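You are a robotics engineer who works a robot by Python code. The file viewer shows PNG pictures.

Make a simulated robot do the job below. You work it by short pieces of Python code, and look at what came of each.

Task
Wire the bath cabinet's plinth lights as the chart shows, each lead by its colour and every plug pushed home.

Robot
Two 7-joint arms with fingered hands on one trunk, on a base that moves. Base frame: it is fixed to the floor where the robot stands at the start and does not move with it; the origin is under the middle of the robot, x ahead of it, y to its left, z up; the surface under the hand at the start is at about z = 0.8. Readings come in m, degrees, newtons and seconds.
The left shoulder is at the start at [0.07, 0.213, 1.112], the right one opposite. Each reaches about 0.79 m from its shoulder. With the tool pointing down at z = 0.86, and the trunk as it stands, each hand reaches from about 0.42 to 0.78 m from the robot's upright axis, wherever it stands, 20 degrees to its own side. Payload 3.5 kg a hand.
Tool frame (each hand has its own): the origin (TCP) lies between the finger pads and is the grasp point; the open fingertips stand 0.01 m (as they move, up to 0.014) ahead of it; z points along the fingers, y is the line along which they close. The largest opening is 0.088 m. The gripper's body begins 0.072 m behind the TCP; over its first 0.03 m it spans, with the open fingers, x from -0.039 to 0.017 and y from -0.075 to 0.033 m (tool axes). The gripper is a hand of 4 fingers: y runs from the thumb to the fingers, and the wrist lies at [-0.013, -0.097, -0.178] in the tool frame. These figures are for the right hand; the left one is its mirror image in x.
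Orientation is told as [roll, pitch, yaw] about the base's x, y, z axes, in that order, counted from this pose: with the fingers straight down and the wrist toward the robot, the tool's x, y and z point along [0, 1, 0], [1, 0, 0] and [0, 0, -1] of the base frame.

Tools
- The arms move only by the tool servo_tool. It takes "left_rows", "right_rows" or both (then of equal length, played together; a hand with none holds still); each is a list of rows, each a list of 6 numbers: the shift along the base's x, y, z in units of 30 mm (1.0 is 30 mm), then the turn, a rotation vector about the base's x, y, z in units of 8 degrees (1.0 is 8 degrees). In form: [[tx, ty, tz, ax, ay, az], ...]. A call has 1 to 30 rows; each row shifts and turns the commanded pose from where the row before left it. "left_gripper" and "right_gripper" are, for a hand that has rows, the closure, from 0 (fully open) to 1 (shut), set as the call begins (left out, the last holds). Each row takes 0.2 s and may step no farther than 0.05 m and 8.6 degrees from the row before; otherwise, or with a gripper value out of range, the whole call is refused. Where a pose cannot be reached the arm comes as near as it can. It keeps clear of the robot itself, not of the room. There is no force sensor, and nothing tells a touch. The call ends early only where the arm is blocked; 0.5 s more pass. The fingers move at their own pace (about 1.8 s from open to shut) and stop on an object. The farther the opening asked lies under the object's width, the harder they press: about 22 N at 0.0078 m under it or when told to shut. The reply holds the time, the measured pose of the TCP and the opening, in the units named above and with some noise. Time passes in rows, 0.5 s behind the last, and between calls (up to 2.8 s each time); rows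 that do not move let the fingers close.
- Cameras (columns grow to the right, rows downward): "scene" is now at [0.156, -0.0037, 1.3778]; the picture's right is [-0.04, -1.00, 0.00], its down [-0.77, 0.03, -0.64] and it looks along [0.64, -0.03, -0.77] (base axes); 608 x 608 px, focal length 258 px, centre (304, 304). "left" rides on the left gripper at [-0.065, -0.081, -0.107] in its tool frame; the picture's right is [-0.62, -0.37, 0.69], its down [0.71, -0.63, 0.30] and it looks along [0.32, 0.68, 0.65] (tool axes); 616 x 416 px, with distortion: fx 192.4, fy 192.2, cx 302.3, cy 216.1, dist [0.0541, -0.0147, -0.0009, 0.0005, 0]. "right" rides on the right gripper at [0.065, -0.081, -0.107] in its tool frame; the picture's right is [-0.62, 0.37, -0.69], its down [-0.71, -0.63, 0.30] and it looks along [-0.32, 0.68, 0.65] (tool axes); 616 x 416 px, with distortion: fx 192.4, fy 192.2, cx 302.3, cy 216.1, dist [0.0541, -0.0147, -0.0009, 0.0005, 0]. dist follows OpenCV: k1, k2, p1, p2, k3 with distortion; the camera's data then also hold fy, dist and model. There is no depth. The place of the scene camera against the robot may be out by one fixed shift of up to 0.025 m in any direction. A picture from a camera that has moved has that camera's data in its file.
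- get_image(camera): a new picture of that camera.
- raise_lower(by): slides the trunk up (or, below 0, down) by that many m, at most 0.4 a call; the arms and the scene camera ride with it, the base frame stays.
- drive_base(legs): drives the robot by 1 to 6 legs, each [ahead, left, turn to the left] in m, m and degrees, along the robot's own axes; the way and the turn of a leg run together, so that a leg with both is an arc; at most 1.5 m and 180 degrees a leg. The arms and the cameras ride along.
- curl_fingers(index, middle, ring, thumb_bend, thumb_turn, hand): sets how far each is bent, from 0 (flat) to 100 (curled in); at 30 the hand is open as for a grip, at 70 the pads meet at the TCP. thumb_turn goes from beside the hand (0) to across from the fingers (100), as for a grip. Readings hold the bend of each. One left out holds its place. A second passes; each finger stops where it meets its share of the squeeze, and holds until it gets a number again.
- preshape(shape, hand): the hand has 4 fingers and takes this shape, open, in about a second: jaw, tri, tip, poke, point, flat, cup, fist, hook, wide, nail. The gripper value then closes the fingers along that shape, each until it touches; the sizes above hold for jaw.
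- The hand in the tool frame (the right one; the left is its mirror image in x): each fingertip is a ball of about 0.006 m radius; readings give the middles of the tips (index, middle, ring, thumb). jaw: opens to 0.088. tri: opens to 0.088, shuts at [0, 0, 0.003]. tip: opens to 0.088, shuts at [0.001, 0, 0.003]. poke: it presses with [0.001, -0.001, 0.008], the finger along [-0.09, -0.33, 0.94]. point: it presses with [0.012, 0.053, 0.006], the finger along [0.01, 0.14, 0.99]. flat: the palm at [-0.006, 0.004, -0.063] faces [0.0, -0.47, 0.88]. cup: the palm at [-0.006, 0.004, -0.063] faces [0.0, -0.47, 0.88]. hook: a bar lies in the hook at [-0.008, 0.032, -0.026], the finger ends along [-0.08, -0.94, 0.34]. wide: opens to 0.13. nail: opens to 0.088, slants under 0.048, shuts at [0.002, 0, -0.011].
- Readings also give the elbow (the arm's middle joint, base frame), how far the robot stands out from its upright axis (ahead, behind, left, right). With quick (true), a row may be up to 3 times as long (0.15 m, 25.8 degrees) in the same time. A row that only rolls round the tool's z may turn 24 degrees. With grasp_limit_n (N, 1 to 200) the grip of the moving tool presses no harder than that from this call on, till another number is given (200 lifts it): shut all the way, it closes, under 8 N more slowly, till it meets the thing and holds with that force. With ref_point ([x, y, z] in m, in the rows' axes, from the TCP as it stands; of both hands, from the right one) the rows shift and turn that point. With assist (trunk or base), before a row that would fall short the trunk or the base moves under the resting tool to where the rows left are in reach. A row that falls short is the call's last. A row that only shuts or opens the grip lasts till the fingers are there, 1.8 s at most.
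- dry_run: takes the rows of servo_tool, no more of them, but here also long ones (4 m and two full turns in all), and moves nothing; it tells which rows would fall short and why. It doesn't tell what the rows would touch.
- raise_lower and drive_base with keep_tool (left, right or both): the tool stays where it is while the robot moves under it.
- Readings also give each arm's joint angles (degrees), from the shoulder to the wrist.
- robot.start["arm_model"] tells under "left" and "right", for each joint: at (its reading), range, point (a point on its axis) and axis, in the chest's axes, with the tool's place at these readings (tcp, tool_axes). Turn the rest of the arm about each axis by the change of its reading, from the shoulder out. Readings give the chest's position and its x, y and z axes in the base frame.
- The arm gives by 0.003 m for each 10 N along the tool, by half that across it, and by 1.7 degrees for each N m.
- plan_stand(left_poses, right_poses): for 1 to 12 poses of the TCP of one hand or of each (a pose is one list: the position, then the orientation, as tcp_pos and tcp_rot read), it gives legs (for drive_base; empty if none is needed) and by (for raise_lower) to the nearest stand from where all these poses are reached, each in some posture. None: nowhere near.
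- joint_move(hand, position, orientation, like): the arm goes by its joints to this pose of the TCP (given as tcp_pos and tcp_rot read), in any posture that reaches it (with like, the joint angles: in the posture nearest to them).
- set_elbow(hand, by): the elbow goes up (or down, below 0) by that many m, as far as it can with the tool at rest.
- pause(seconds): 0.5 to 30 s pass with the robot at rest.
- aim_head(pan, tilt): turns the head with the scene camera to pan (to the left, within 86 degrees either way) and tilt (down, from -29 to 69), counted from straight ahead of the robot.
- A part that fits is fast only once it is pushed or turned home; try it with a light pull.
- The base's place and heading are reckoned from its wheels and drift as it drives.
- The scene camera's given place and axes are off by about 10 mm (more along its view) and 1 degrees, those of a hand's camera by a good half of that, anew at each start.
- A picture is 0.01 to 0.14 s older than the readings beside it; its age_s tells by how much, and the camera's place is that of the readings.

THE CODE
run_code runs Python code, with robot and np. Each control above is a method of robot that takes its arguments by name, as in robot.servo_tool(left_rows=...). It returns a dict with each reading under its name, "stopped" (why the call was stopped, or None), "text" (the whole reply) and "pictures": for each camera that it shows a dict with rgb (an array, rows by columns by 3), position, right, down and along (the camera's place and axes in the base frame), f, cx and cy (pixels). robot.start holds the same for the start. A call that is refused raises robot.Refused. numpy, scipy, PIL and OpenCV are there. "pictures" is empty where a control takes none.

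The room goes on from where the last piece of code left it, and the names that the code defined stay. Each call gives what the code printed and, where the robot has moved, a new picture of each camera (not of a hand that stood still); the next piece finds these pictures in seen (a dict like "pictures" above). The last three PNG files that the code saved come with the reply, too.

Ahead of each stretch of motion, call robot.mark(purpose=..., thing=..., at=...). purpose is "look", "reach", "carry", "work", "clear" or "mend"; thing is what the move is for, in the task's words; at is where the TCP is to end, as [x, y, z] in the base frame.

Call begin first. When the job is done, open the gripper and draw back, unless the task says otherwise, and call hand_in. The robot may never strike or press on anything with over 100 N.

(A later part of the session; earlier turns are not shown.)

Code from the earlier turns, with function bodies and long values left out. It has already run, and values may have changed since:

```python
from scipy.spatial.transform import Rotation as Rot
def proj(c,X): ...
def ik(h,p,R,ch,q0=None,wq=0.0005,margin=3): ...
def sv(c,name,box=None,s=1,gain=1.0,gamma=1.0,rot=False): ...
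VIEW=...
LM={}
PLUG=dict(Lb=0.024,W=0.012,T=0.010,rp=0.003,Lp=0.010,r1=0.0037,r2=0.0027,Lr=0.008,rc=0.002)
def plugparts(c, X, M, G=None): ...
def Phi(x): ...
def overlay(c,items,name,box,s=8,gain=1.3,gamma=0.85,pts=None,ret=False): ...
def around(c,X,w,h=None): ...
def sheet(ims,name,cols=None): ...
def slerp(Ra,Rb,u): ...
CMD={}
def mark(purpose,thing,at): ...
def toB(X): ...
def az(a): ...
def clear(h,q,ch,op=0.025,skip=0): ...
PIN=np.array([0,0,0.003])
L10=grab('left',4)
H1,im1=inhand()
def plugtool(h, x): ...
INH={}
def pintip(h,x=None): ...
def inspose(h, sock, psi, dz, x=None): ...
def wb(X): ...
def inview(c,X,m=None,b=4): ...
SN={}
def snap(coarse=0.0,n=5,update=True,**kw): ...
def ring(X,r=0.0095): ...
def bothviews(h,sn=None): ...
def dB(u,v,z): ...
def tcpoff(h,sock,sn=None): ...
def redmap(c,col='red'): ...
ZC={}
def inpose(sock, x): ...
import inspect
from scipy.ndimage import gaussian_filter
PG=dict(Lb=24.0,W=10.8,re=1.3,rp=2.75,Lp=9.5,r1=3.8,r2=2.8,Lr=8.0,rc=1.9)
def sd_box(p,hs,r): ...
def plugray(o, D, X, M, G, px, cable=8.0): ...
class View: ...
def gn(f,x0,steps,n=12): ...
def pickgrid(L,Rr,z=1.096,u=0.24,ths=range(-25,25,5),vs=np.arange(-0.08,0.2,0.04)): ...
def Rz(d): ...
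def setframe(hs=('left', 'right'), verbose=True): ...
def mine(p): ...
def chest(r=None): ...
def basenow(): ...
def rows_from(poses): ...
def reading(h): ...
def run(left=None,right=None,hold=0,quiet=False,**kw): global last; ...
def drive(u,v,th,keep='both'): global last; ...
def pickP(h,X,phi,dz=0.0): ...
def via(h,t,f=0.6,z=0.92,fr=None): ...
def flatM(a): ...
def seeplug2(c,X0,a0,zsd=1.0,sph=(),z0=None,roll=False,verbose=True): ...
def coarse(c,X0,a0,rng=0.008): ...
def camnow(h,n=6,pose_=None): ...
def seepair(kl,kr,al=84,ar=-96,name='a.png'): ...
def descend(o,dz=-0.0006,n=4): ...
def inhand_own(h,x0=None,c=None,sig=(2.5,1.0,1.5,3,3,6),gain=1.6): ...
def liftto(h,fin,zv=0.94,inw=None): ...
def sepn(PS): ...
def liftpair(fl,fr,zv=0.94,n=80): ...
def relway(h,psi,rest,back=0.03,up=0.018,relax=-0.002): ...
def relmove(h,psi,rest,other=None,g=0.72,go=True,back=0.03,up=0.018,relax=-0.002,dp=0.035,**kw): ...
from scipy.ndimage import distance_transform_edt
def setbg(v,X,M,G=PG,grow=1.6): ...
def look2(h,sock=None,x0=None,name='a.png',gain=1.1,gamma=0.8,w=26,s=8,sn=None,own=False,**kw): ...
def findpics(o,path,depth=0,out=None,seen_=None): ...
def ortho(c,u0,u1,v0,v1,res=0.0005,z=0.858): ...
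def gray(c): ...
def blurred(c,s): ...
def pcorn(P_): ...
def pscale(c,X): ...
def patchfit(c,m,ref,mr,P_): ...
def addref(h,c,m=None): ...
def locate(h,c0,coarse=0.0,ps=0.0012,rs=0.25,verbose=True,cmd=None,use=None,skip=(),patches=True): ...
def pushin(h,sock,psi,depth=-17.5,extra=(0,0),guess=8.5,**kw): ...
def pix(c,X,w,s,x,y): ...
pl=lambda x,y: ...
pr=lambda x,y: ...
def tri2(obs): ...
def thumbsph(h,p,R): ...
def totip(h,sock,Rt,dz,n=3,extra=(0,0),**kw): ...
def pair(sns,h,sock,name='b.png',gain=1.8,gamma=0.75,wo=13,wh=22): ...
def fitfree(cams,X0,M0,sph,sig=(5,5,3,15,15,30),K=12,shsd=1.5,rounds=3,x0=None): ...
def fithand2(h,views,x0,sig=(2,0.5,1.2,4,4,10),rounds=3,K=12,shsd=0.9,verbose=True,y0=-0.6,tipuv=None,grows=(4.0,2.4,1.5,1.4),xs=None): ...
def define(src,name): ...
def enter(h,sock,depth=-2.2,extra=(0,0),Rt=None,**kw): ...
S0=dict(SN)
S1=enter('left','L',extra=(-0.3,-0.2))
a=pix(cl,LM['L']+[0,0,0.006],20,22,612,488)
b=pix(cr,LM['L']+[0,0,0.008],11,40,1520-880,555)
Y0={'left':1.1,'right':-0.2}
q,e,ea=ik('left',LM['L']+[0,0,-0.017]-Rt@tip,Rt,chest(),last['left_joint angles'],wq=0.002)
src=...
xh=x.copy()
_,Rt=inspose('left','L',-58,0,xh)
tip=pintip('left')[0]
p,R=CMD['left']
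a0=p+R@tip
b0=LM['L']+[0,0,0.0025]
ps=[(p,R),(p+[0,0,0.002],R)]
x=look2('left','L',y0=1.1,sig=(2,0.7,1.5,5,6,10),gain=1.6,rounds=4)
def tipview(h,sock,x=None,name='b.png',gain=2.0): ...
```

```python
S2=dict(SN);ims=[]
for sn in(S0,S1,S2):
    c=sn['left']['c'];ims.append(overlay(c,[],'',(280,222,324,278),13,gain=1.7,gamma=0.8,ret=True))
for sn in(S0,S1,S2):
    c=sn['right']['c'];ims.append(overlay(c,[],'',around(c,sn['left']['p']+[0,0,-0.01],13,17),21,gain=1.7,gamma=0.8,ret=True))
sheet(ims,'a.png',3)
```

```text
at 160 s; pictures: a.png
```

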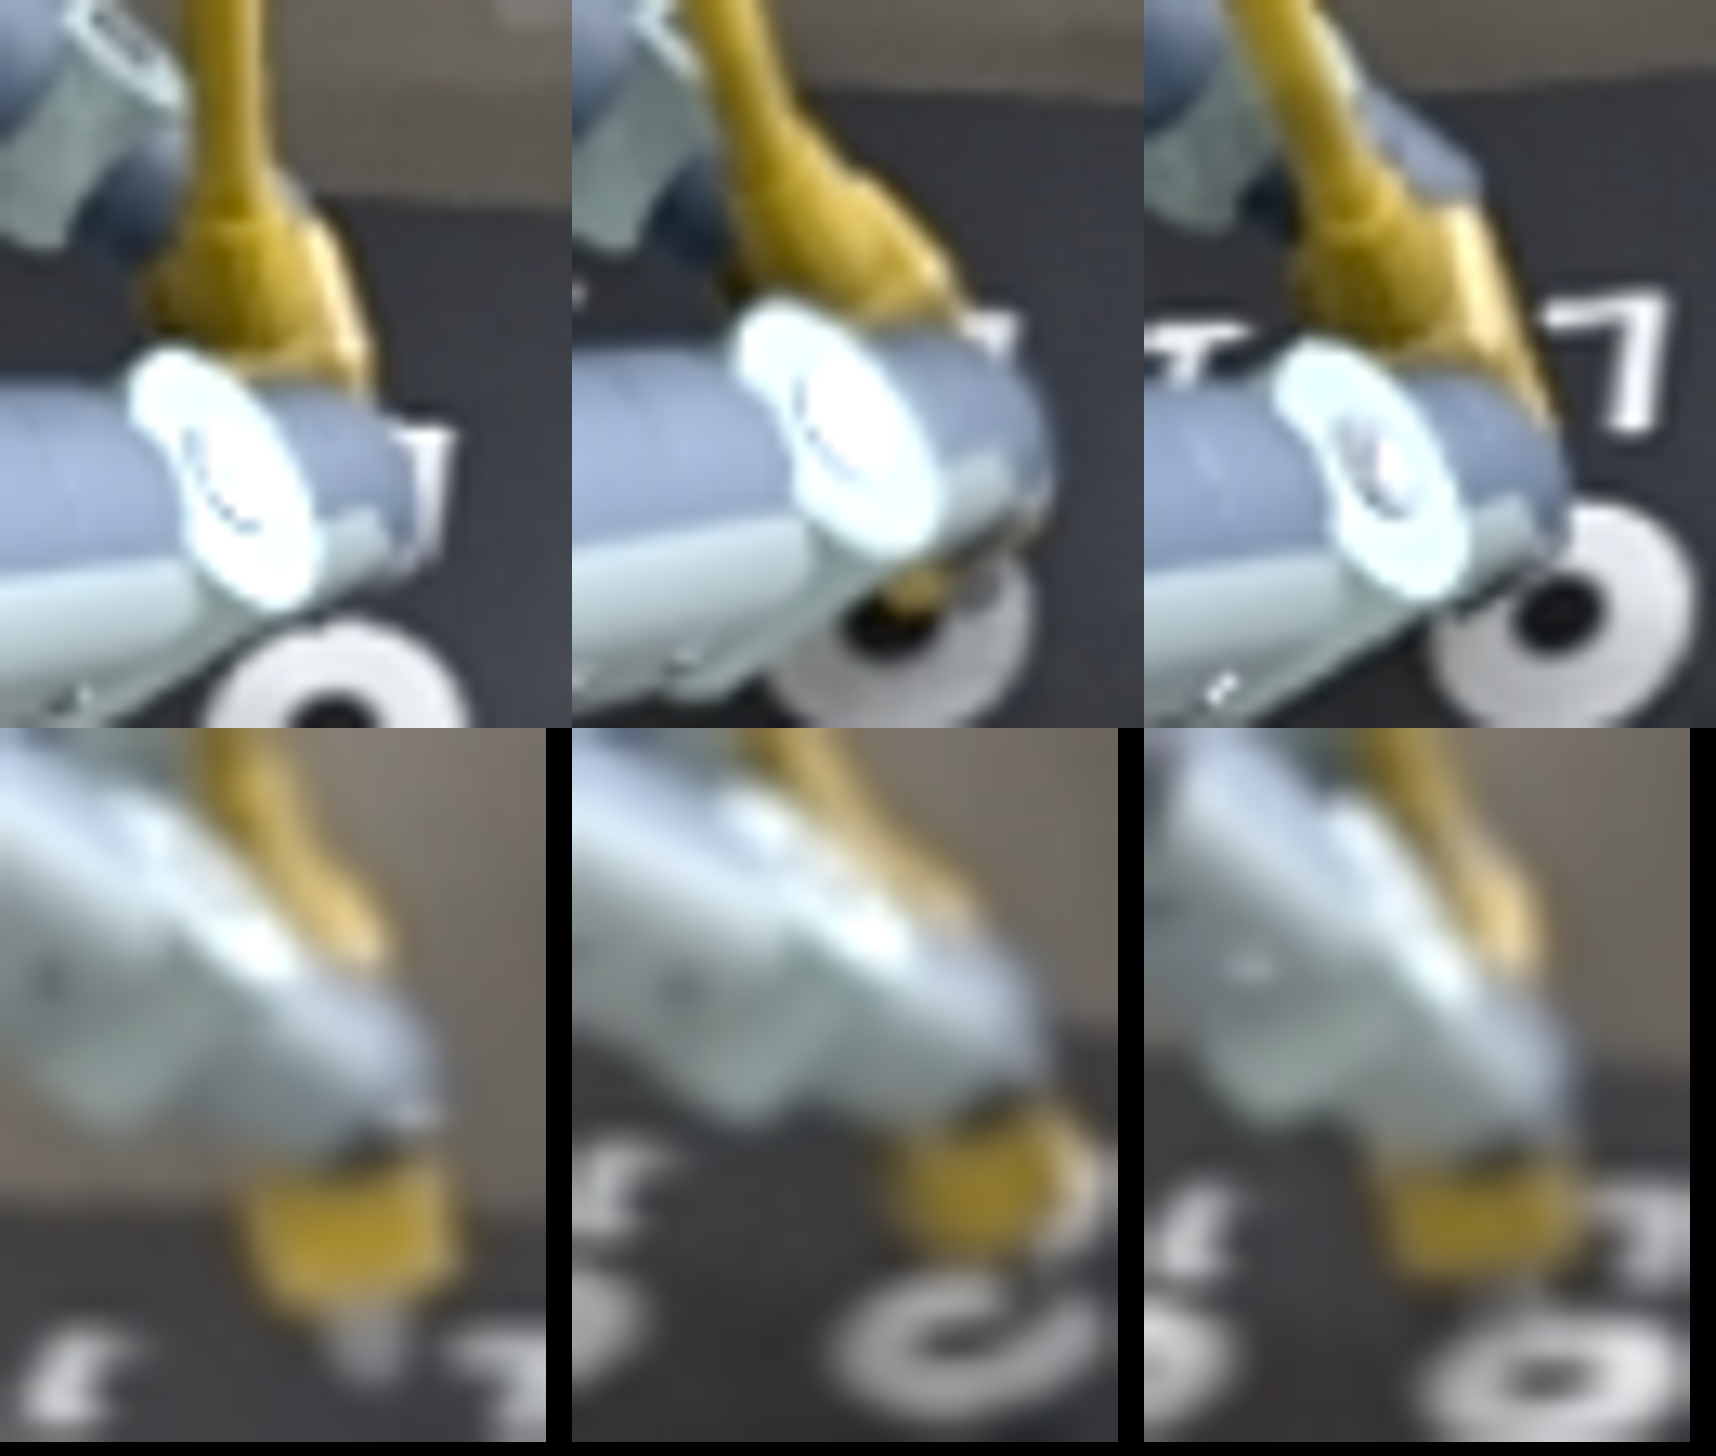

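```python
def setbg2(v,poses,grow=1.5,G=PG):
    sh=(v.v1-v.v0,v.u1-v.u0);ins=np.zeros(sh,bool)
    for X,M in poses:
        P_=plugray(v.c['position'],v.D1,X,M,G,v.mm*0.5,cable=30);ins|=(1-np.prod([1-a[0] for a in P_],0)>0.5).reshape(sh)
    m=distance_transform_edt(~ins)<=grow+0.5;I=v.I.reshape(sh+(3,));_,ix=distance_transform_edt(m,return_indices=True);B=I[ix[0],ix[1]]
    v.B=np.where(m[...,None],gaussian_filter(B,(0.7,0.7,0)),I).reshape(-1,3)
def chroma(c,col):
    c=dict(c);I=np.asarray(c['rgb'],float);m=redmap(c,col);c['rgb']=np.stack([m,m,m],-1);return c
def cmodel(v,X,M,G,sh=(0,0),sig=0.72):
    # colour-only fit: the background and the pin carry no colour
    D=v.D-v.Du*sh[0]-v.Dv*sh[1];px=v.mm/v.ss*0.45;P_=plugray(v.c['position'],D,X,M,G,px,cable=10)[:3];vis=[]
    for i,a in enumerate(P_):
        w=a[0]
        for j,b in enumerate(P_):
            if j!=i: w=w*(1-b[0]*Phi((a[1]-b[1])/(px*1.5)))
        vis.append(w)
    tot=sum(vis);al=1-np.prod([1-a[0] for a in P_],0);vis=[w*al/(tot+1e-9) for w in vis];N=sum(w[:,None]*a[2] for w,a in zip(vis,P_));Nn=N/(al[:,None]+1e-6)
    A=v.down([al,N[:,0],N[:,1],N[:,2],N[:,0]*Nn[:,1],N[:,0]*Nn[:,2],N[:,1]*Nn[:,2],N[:,0]*Nn[:,0],N[:,2]*Nn[:,2],1-al],sig);I=v.I[:,0];w=v.w;Aw=A*w[:,None]
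    k=np.linalg.solve(Aw.T@A+np.diag([0.01]+[0.3]*3+[1]*5+[1]),Aw.T@I);e=A@k-I;v.fit=np.tile((A@k)[:,None],(1,3));return e*np.sqrt(w)/6/(1+(e/20)**2)**0.25
def fitcol(h,views,starts,col='yellow',y0=None,ysd=1.0,K=4,shsd=0.6):
    sp=thumbsph(h,np.zeros(3),np.eye(3));y0=Y0[h] if y0 is None else y0;X,M=plugtool(h,np.mean(starts,0));Vs=[]
    pts=np.array([X+M@[i,j,k] for i,w in((-0.012,.007),(0.013,.009),(-0.026,.005)) for j in(-w,w) for k in(-w,w)])
    for c in views: Vs.append(View(chroma(c,col),pts,3,[s_ for s_ in sp if s_[0][1]<0 or c['position'][1]>0.0]))
    def f(x):
        X,M=plugtool(h,x);sh=np.r_[0,0,x[6:]].reshape(-1,2)
        return np.concatenate([cmodel(v,X,M,PG,s_) for v,s_ in zip(Vs,sh)]+[[(x[1]-y0)/ysd*K]]+[s_*v.mm*K/shsd for v,s_ in zip(Vs,sh)])
    out=[]
    for s_ in starts:
        x,r,sd=gn(f,np.r_[s_,np.zeros(2*len(views)-2)],np.r_[0.2,0.15,0.15,0.6,0.6,1.2,[0.12]*(2*len(views)-2)],n=25);out.append((r@r,x,sd))
    out.sort(key=lambda o:o[0]);f(out[0][1]);return out,Vs
for sn in(S2,S0):
    out,Vs=fitcol('left',bothviews('left',sn),[[8,1,1.5,a_,yw,5] for a_ in((50,57) if sn is S2 else(47,)) for yw in(-8,2)])
    for c_,x_,sd in out:
        tip,d=pintip('left',x_[:6]);print(round(c_),x_.round(1),sd[:6].round(1),((wb(sn['left']['p']+sn['left']['R']@tip)-wb(LM['L']))*1000).round(1))
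    if sn is S2: x=out[0][1][:6];sheet(sum([v.show(gain=2) for v in Vs],[]),'a.png')
tipview('left','L',x)
```

```text
1407 [ 7.7  1.3  1.  55.2 -4.9 27.9  0.7  0. ] [0.2 0.1 0.  0.1 0.5 0.8] [1.2 3.8 2.9]
1408 [ 7.6  1.3  1.  55.3 -4.5 28.1  0.7  0.1] [0.2 0.2 0.  0.1 0.5 0.8] [1.4 3.8 3. ]
1409 [ 7.5  1.3  1.  55.3 -4.6 28.2  0.7  0. ] [0.2 0.1 0.  0.1 0.5 0.8] [1.3 3.8 3.1]
1410 [ 7.8  1.5  1.1 55.3 -4.7 28.3  0.8  0.1] [0.2 0.1 0.  0.1 0.5 0.8] [1.5 3.9 2.8]
1373 [ 9.2  1.4  1.3 44.6 -7.9 11.9  0.  -0.1] [0.2 0.2 0.1 0.2 0.5 0.8] [ 0.4  1.6 10.9]
1380 [ 9.4  1.6  1.4 44.7 -7.8 12.  -0.  -0.1] [0.2 0.2 0.1 0.2 0.5 0.8] [ 0.6  1.6 10.7]
at 160 s; pictures: a.png, b.png
```

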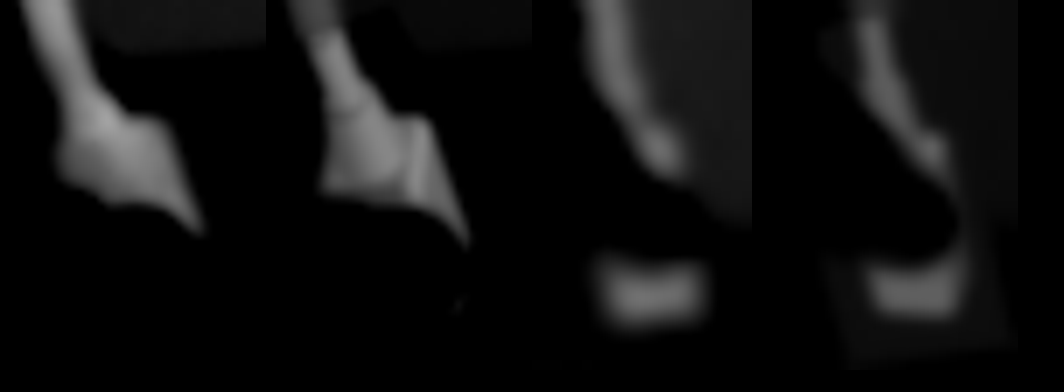

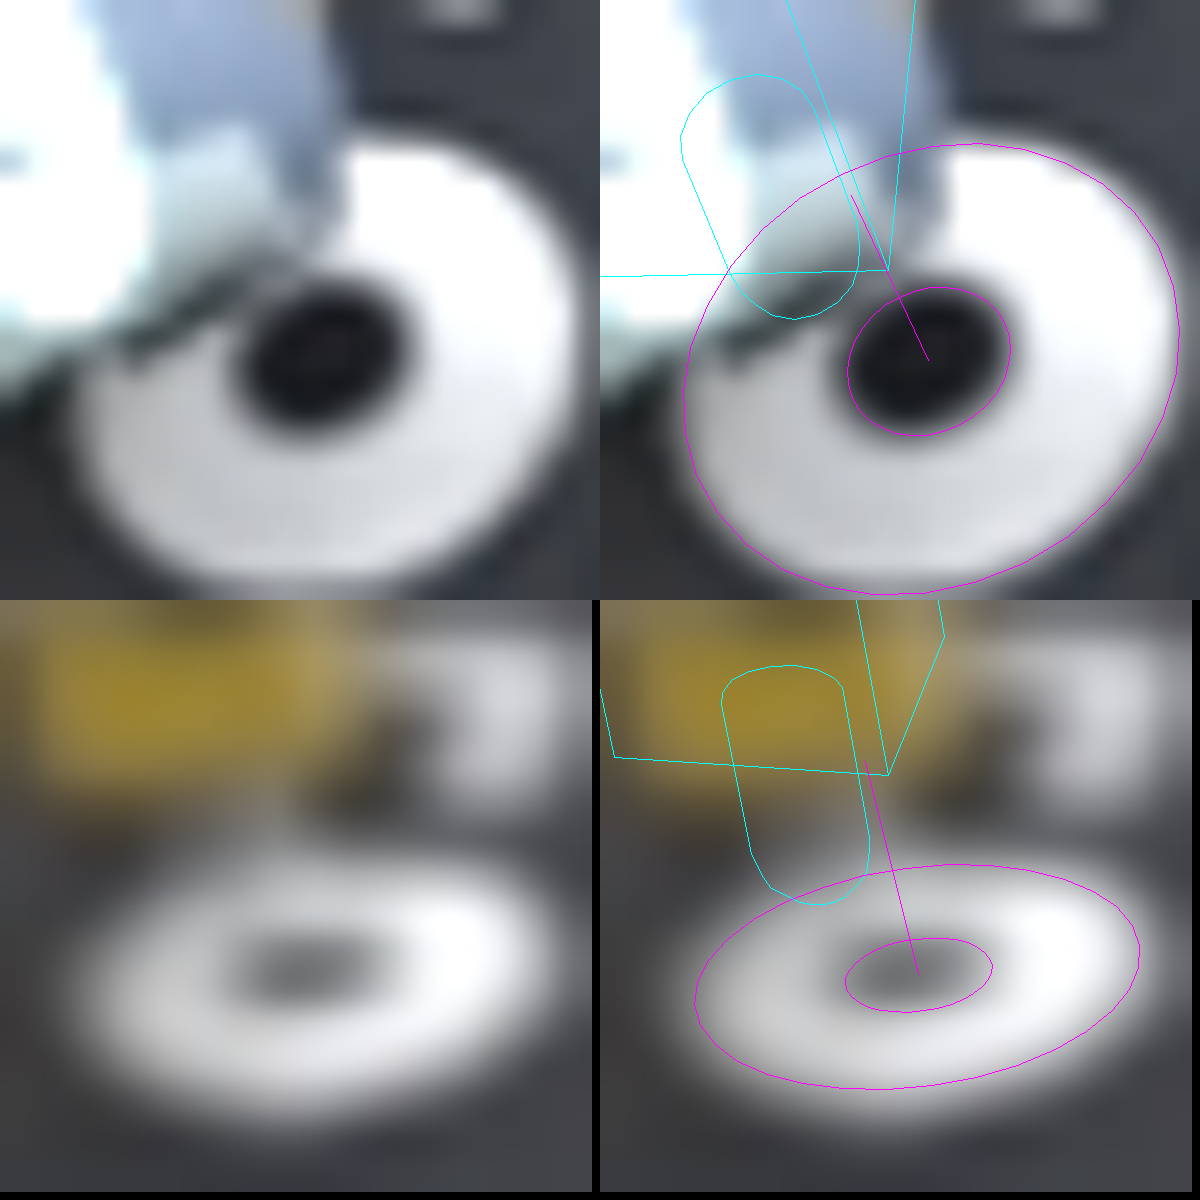

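```python
def lookc(h,sock,col,sn=None,starts=None,show=True,**kw):
    sn=sn or SN;vs=[v for v in bothviews(h,sn) if inview(v,PIN,b=14)[0][0]];out,Vs=fitcol(h,vs,starts or [INH[h]],col,**kw);c_,x,sd=out[0]
    p,R=sn[h]['p'],sn[h]['R'];tip,d=pintip(h,x[:6]);sh=''
    if len(vs)>1:
        c=vs[1];dist=np.linalg.norm(c['position']-tip);w=(c['right']*x[6]+c['down']*x[7])*Vs[1].mm;sh=toB(R@w).round(1)
    print(h,'in hand',x.round(1),'cost',round(c_),'| tip-socket',((wb(p+R@tip)-wb(LM[sock]))*1000).round(1) if sock else '','observer shift',sh,'lean',np.degrees(toB(R@d)[:2]).round(1))
    if show and sock: tipview(h,sock,x[:6])
    return x[:6]
INH['left']=x
S3=enter('left','L',depth=-1.5,extra=(0.0,0.5))
x=lookc('left','L','yellow');pair([S2,S3],'left','L',name='a.png')
```

```text
t 161.1
from tip [1.2 3.8 2.9] cmd tcp [-2.9  1.7 30. ] true [-2.6  1.8 29.6] lag [ 0.3  0.1 -0.4] tip if rigid [ 0.3  0.7 -1.9] marks ['Co', 'Ci', 'B', 'drivern+1'] [[-2.7, 6.1, 3.9], [-2.6, -10.3, 2.3]] t 161.1
left in hand [  7.3   1.    1.5  52.9 -10.6  23.9   0.6  -0.1] cost 1469 | tip-socket [-2.8 -0.4 -1.5] observer shift [ 0.1 -0.7  0.1] lean [-5.7 -0. ]
at 163 s; pictures: scene, left, b.png, a.png
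```

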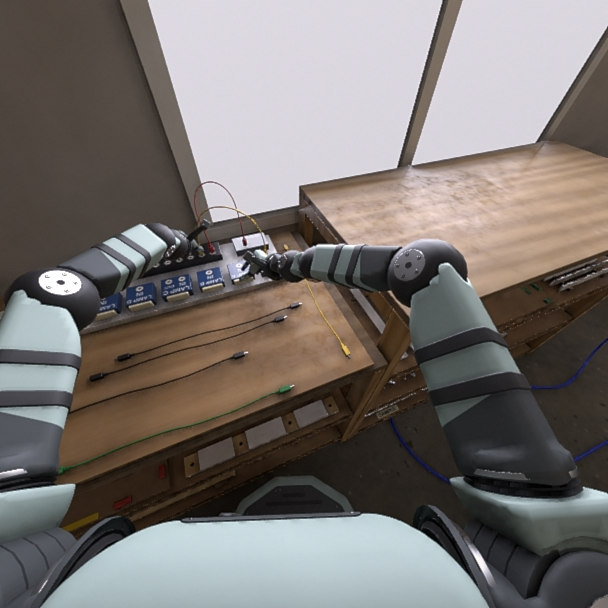

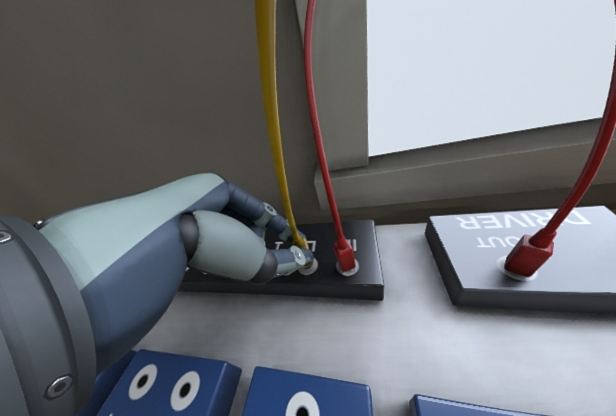

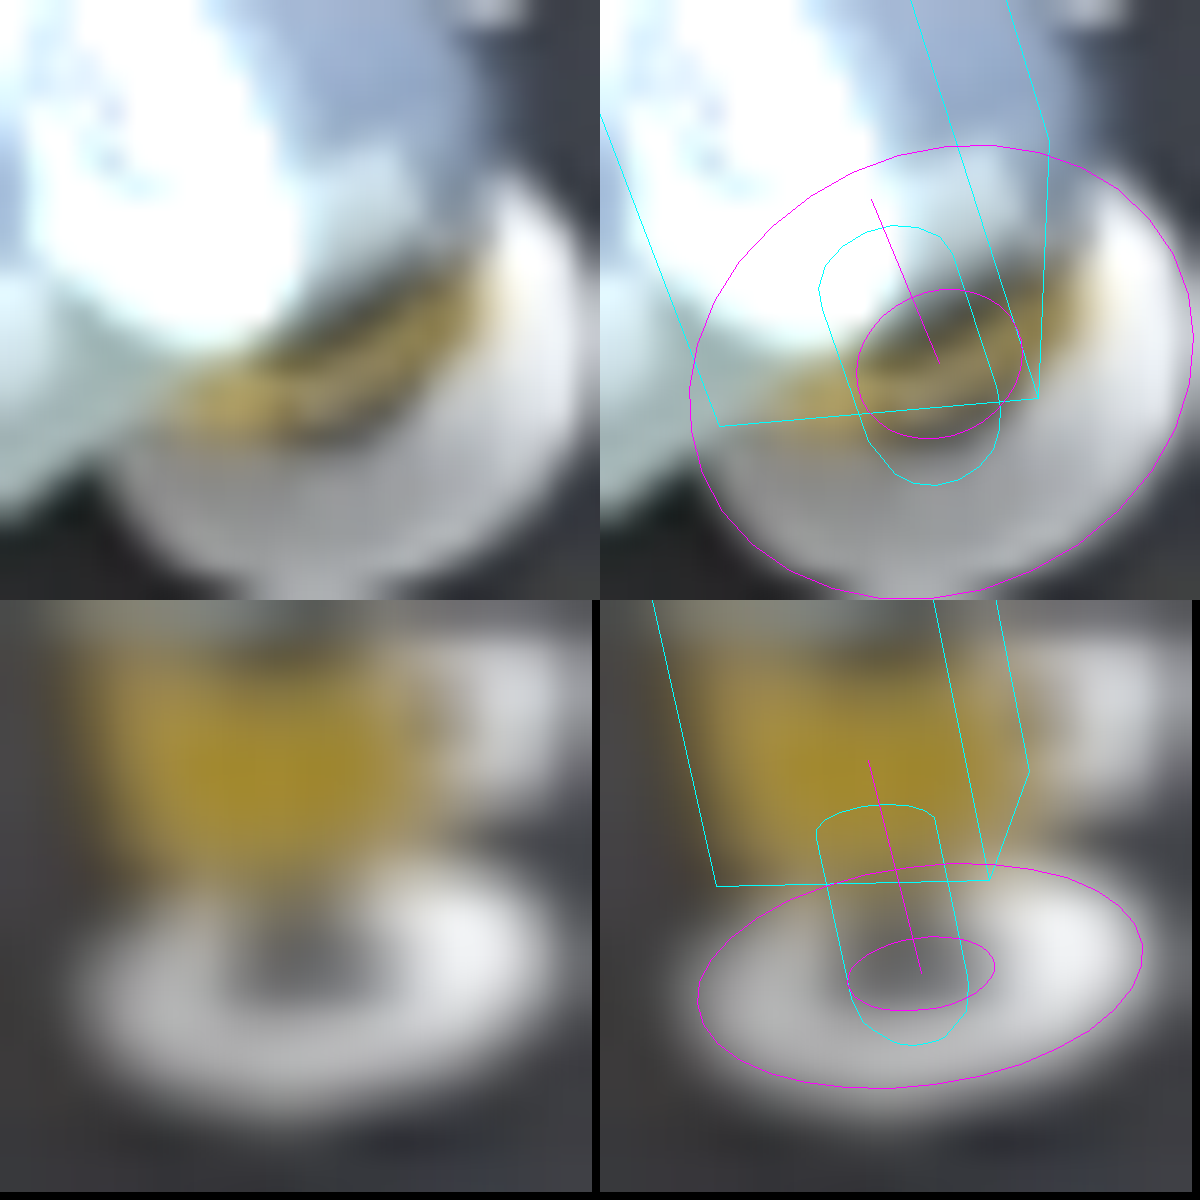

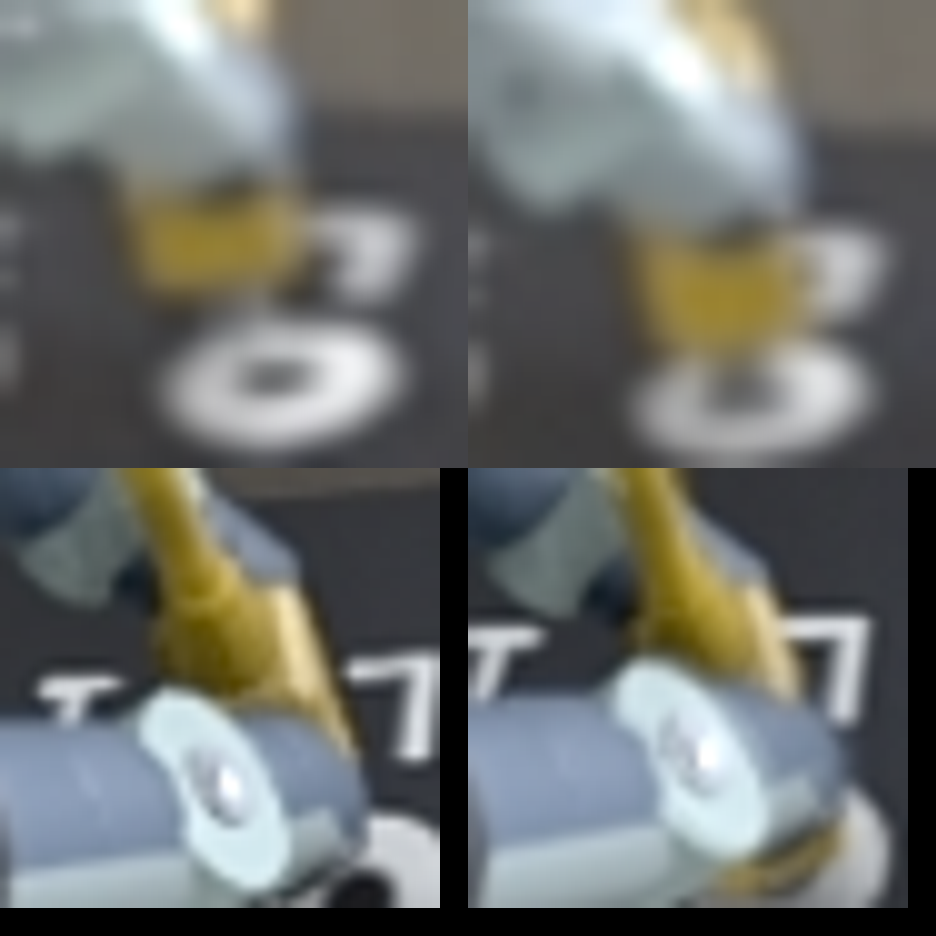

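```python
INH['left']=x
def step(h,sock,u,v,z,guess=None,**kw):
    p,R=CMD[h];d=dB(u,v,0);ps=[(p,R)]+([(p+d+[0,0,z*0.00015],R)] if abs(u)+abs(v)>0.3 else [])+[(p+d+[0,0,z*0.0006],R),(p+d+[0,0,z*0.001],R)]
    run(**{h:ps},quiet=True,**kw);ZC[h]=ZC[h]+[u,v,z];CMD[h]=(p+d+[0,0,(z*0.5 if guess is None else guess)/1000],R)
    sn=snap(0.003,n=8,ps=0.003,verbose=False);t=tcpoff(h,sock)
    print('cmd tcp',ZC[h].round(1),'true',t,'lag',(t-ZC[h]).round(1),len(sn[h]['rings']),'marks',(np.array(last[h+'_fingertips'])[[0,3]]*1000).round(1).tolist(),'t',last['time']);return sn
S4=step('left','L',-2.8,-1.0,-2.0)
x=lookc('left','L','yellow',y0=1.8);pair([S3,S4],'left','L',name='a.png')
```

```text
t 163.7
cmd tcp [-5.7  0.7 28. ] true [-5.2  0.1 28.6] lag [ 0.5 -0.6  0.6] 5 marks [[-2.7, 6.1, 3.9], [-1.3, -9.9, 2.1]] t 163.7
left in hand [  8.7   2.8   0.9  51.9 -11.2  38.7   0.8  -0.5] cost 1945 | tip-socket [-4.8 -0.3 -3.7] observer shift [ 0.5 -1.   0.5] lean [-6.7  0.5]
at 164 s; pictures: scene, b.png, a.png
```

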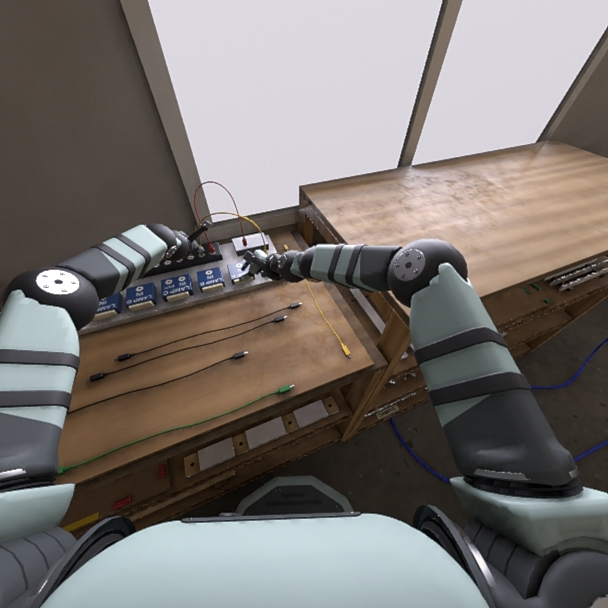

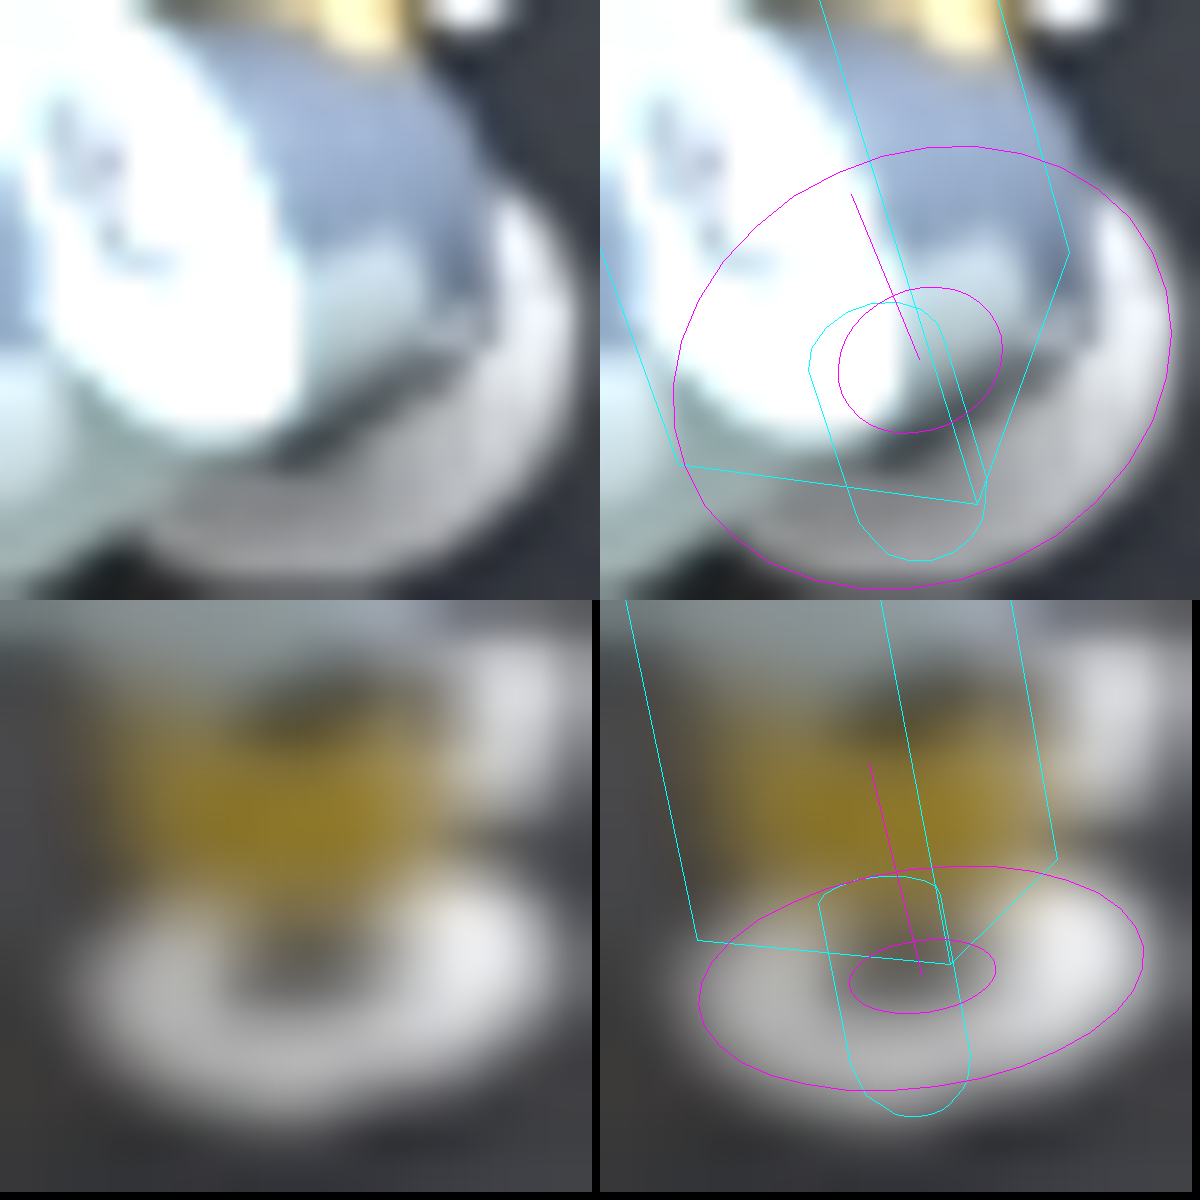

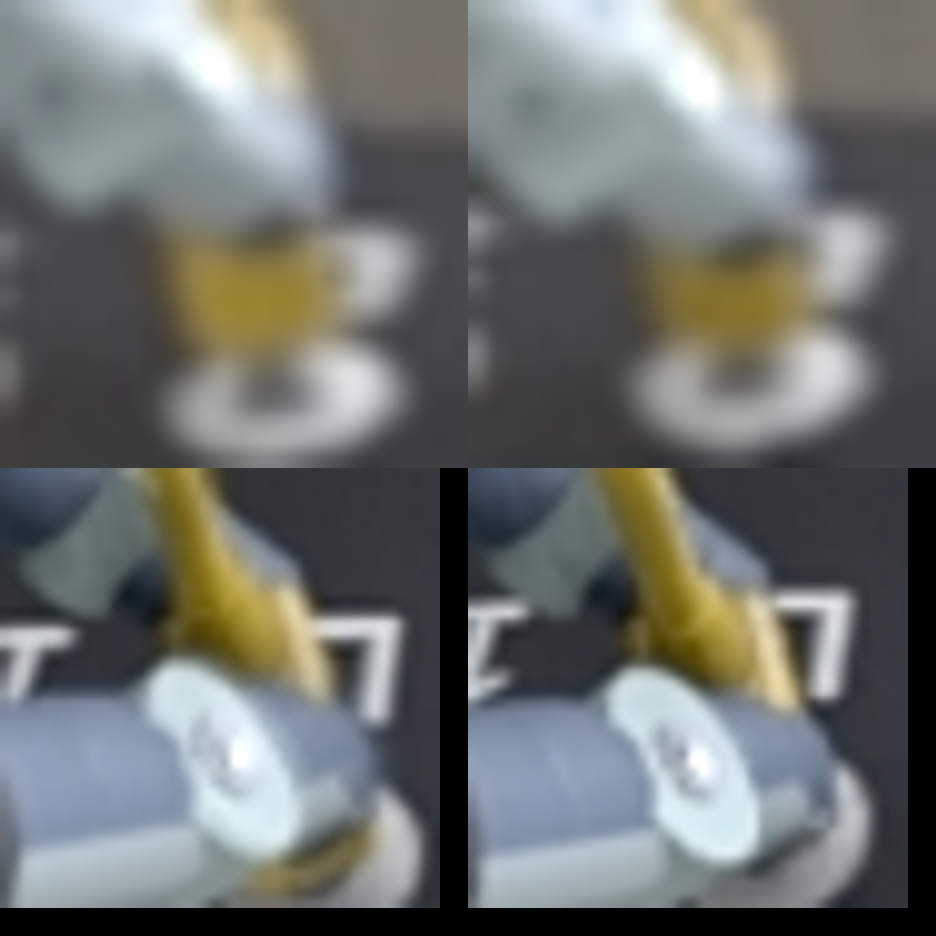

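```python
def fitinc(h,sock,col,sn=None,starts=None,psi=0,show=False,K=4):
    sn=sn or SN;o='left' if h=='right' else 'right';S=LM[sock];cams=[sn[k]['c'] for k in(h,o) if inview(sn[k]['c'],S+[0,0,0.015],b=12)[0][0]];sp=thumbsph(h,sn[h]['p'],sn[h]['R'])[:5]
    pts=np.vstack([ring(S,0.008),ring(S+[0,0,0.028],0.011),ring(S+[0,0,0.042],0.007)]);Vs=[View(chroma(c,col),pts,3,sp) for c in cams]
    def f(x):
        X,M=inpose(sock,np.r_[x[:4],x[4:6]]);return np.concatenate([cmodel(v,X,M,PG,x[6+2*i:8+2*i]) for i,v in enumerate(Vs)]+[x[4:6]/0.4*K]+[x[6+2*i:8+2*i]*v.mm*K/0.3 for i,v in enumerate(Vs)])
    out=[]
    for s_ in starts or [[g,0,0,psi] for g in(2.5,6)]:
        x,r,sd=gn(f,np.r_[s_,0,0,np.zeros(2*len(Vs))],np.r_[0.2,0.5,0.5,1.5,0.1,0.1,[0.1]*(2*len(Vs))],n=25);out.append((r@r,x,sd))
    out.sort(key=lambda o:o[0]);c_,x,sd=out[0];f(x);X,M=inpose(sock,x[:6]);p,R=sn[h]['p'],sn[h]['R'];Xt=R.T@(X-p)-PIN;d=R.T@M[:,0];b=Xt@d;q=Xt-d*b
    print('gap %.1f lean u %.1f v %.1f roll %.0f'%tuple(x[:4]),x[4:].round(1),'cost',[round(o[0]) for o in out],'| in hand b %.1f y %.1f a %.0f yaw %.1f'%(b*1000,q[1]*1000,np.degrees(np.arctan2(d[2],abs(d[0]))),np.degrees(np.arcsin(d[1]))))
    if show: sheet(sum([[overlay(c,[plugparts(c,X,M)],'',around(c,X,int(3.6/np.linalg.norm(X-c['position']))),int(np.linalg.norm(X-c['position'])*62),gain=1.5,ret=True)]+v.show(gain=2) for c,v in zip(cams,Vs)],[]),'a.png',3)
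    return x
fitinc('left','L','yellow',S3,psi=-80);x=fitinc('left','L','yellow',S4,psi=-80,show=True)
```

```text
gap 6.8 lean u 3.0 v -0.6 roll -85 [-0.1 -0.  -0.4  0.2  0.2 -0.1] cost [1914, 1914] | in hand b 8.2 y 2.0 a 54 yaw -7.9
gap 0.9 lean u 9.7 v 2.1 roll -100 [-0.4  0.2 -0.5  0.4  0.2 -0.2] cost [2354, 2356] | in hand b 12.2 y 7.9 a 53 yaw -15.1
at 164 s; pictures: a.png
```

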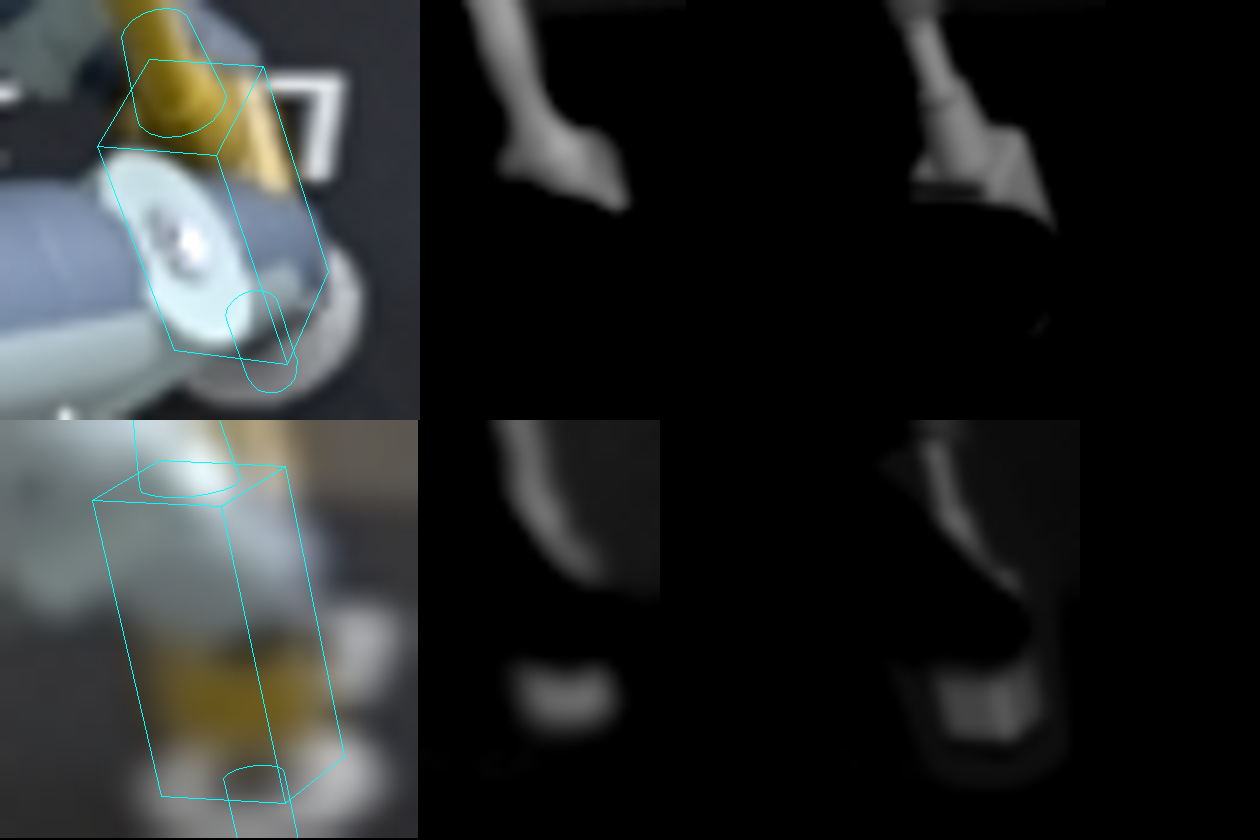

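```python
S5=step('left','L',-0.1,0.8,-4.0,grasp_limit_n=17)
pair([S3,S4,S5],'left','L',name='a.png',wo=14,wh=24)
```

```text
t 164.8
cmd tcp [-5.8  1.5 24. ] true [-4.8  1.8 26.8] lag [1.  0.3 2.8] 4 marks [[-1.1, 5.1, 2.5], [-2.8, -10.2, 2.2]] t 164.8
at 165 s; pictures: scene, a.png
```

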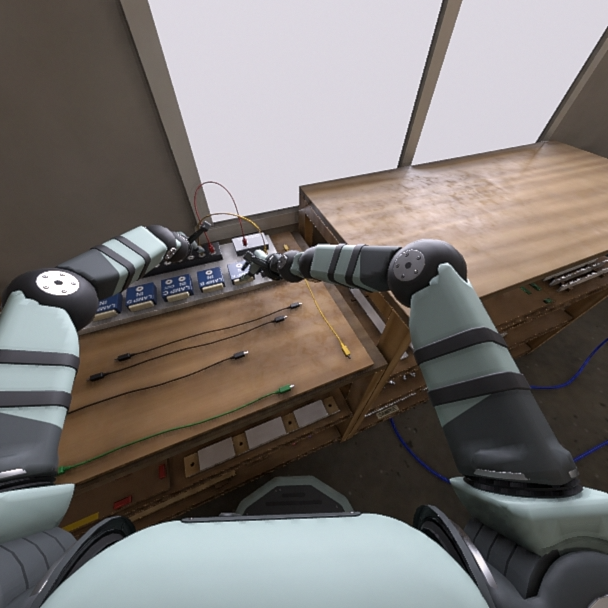

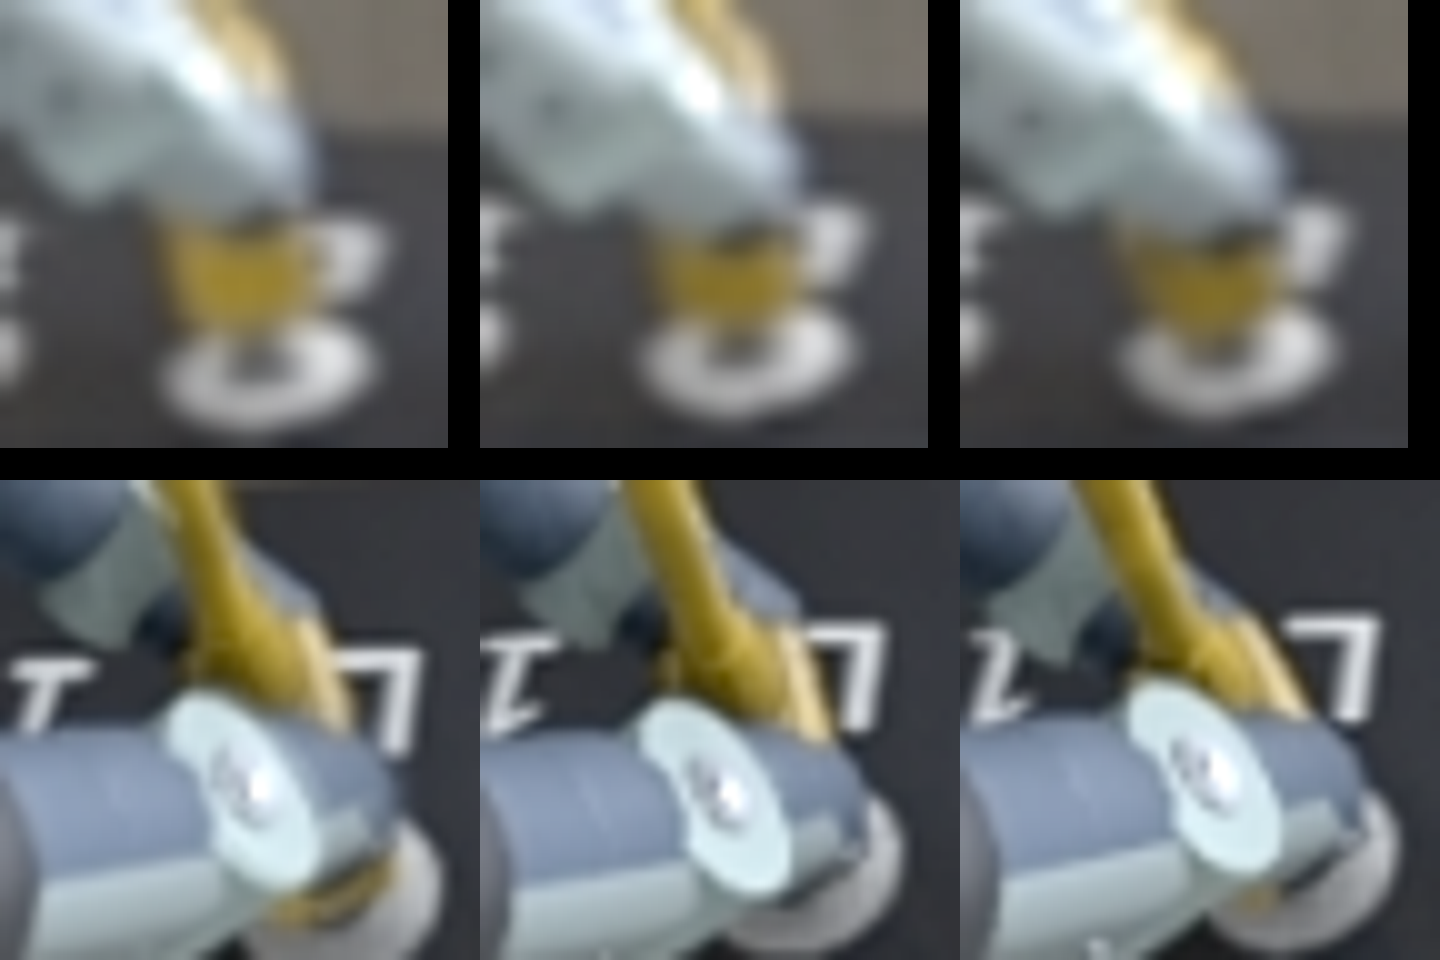

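```python
S6=step('left','L',-0.2,-0.6,-7.0,guess=-4,grasp_limit_n=200)
pair([S4,S5,S6],'left','L',name='a.png',wo=14,wh=24)
```

```text
t 166.5
cmd tcp [-6.   0.9 17. ] true [-4.3  1.5 24.5] lag [1.7 0.6 7.5] 3 marks [[-1.1, 5.1, 2.5], [-2.8, -10.2, 2.2]] t 166.5
at 166 s; pictures: scene, a.png
```

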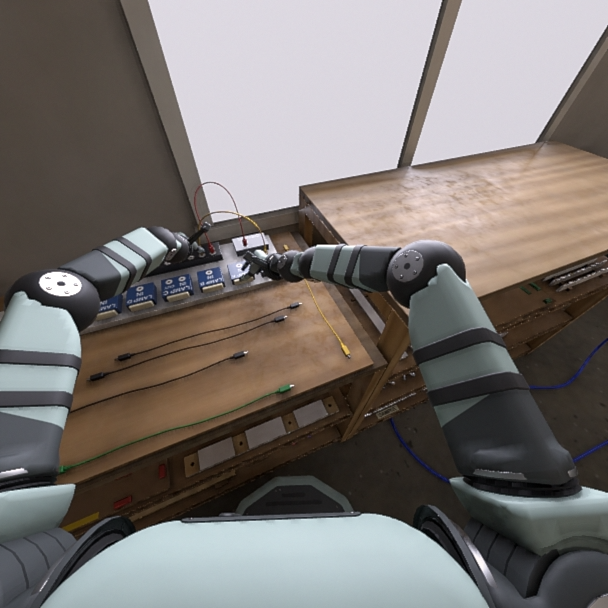

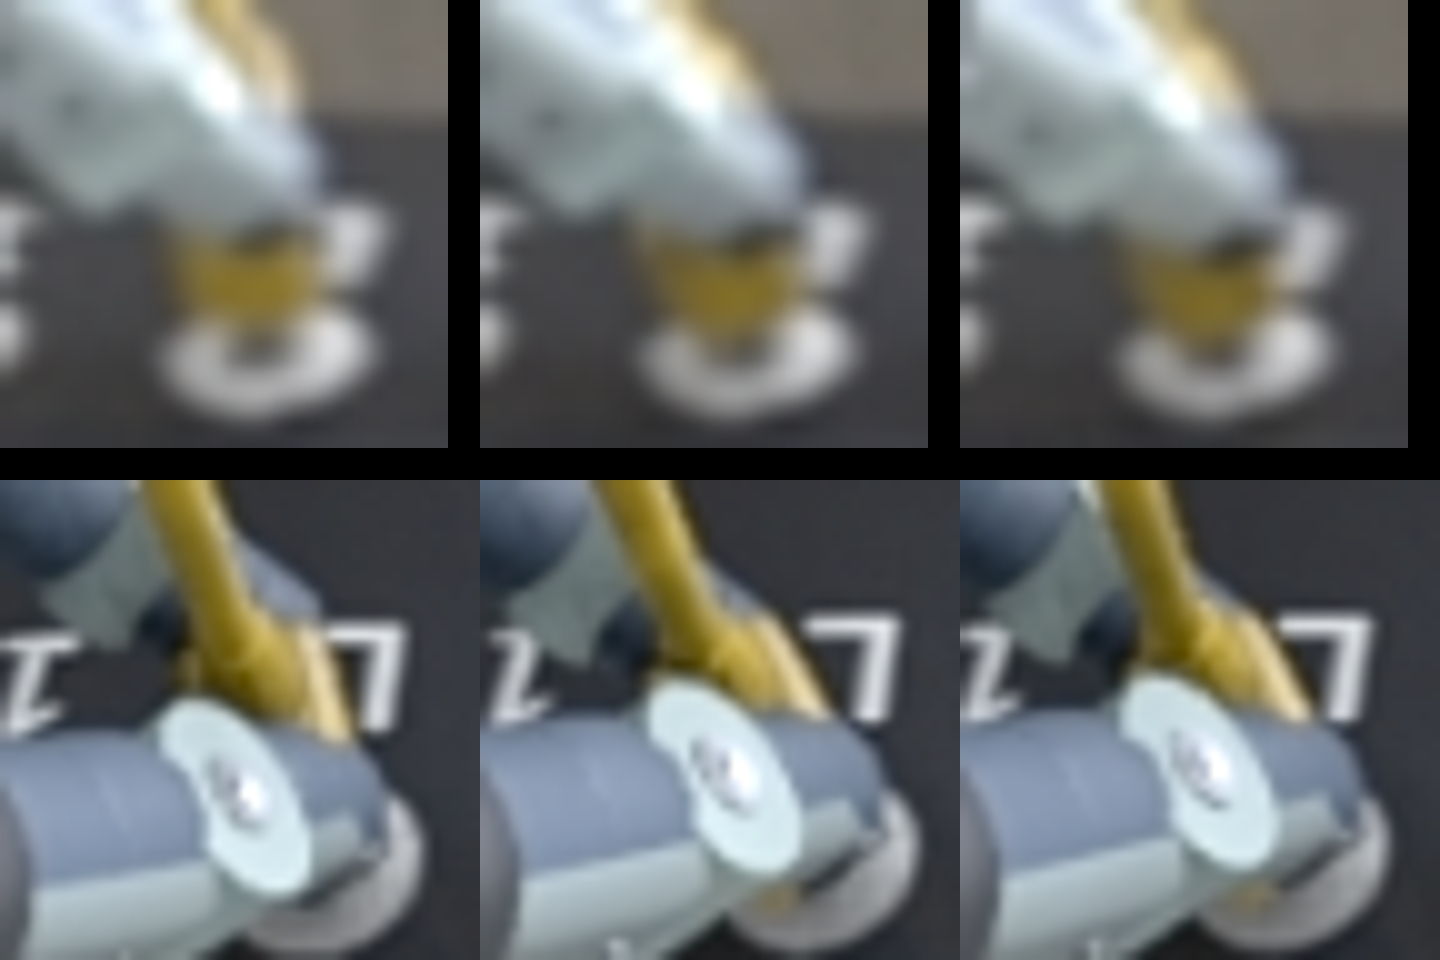

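```python
S7=step('left','L',0,-0.3,-4.5,guess=-3)
pair([S5,S6,S7],'left','L',name='a.png',wo=14,wh=24)
```

```text
t 168.1
cmd tcp [-6.   0.6 12.5] true [-3.3  0.6 22.8] lag [ 2.7  0.  10.3] 3 marks [[-1.1, 5.1, 2.5], [-1.9, -8.1, 1.9]] t 168.1
at 168 s; pictures: scene, a.png
```

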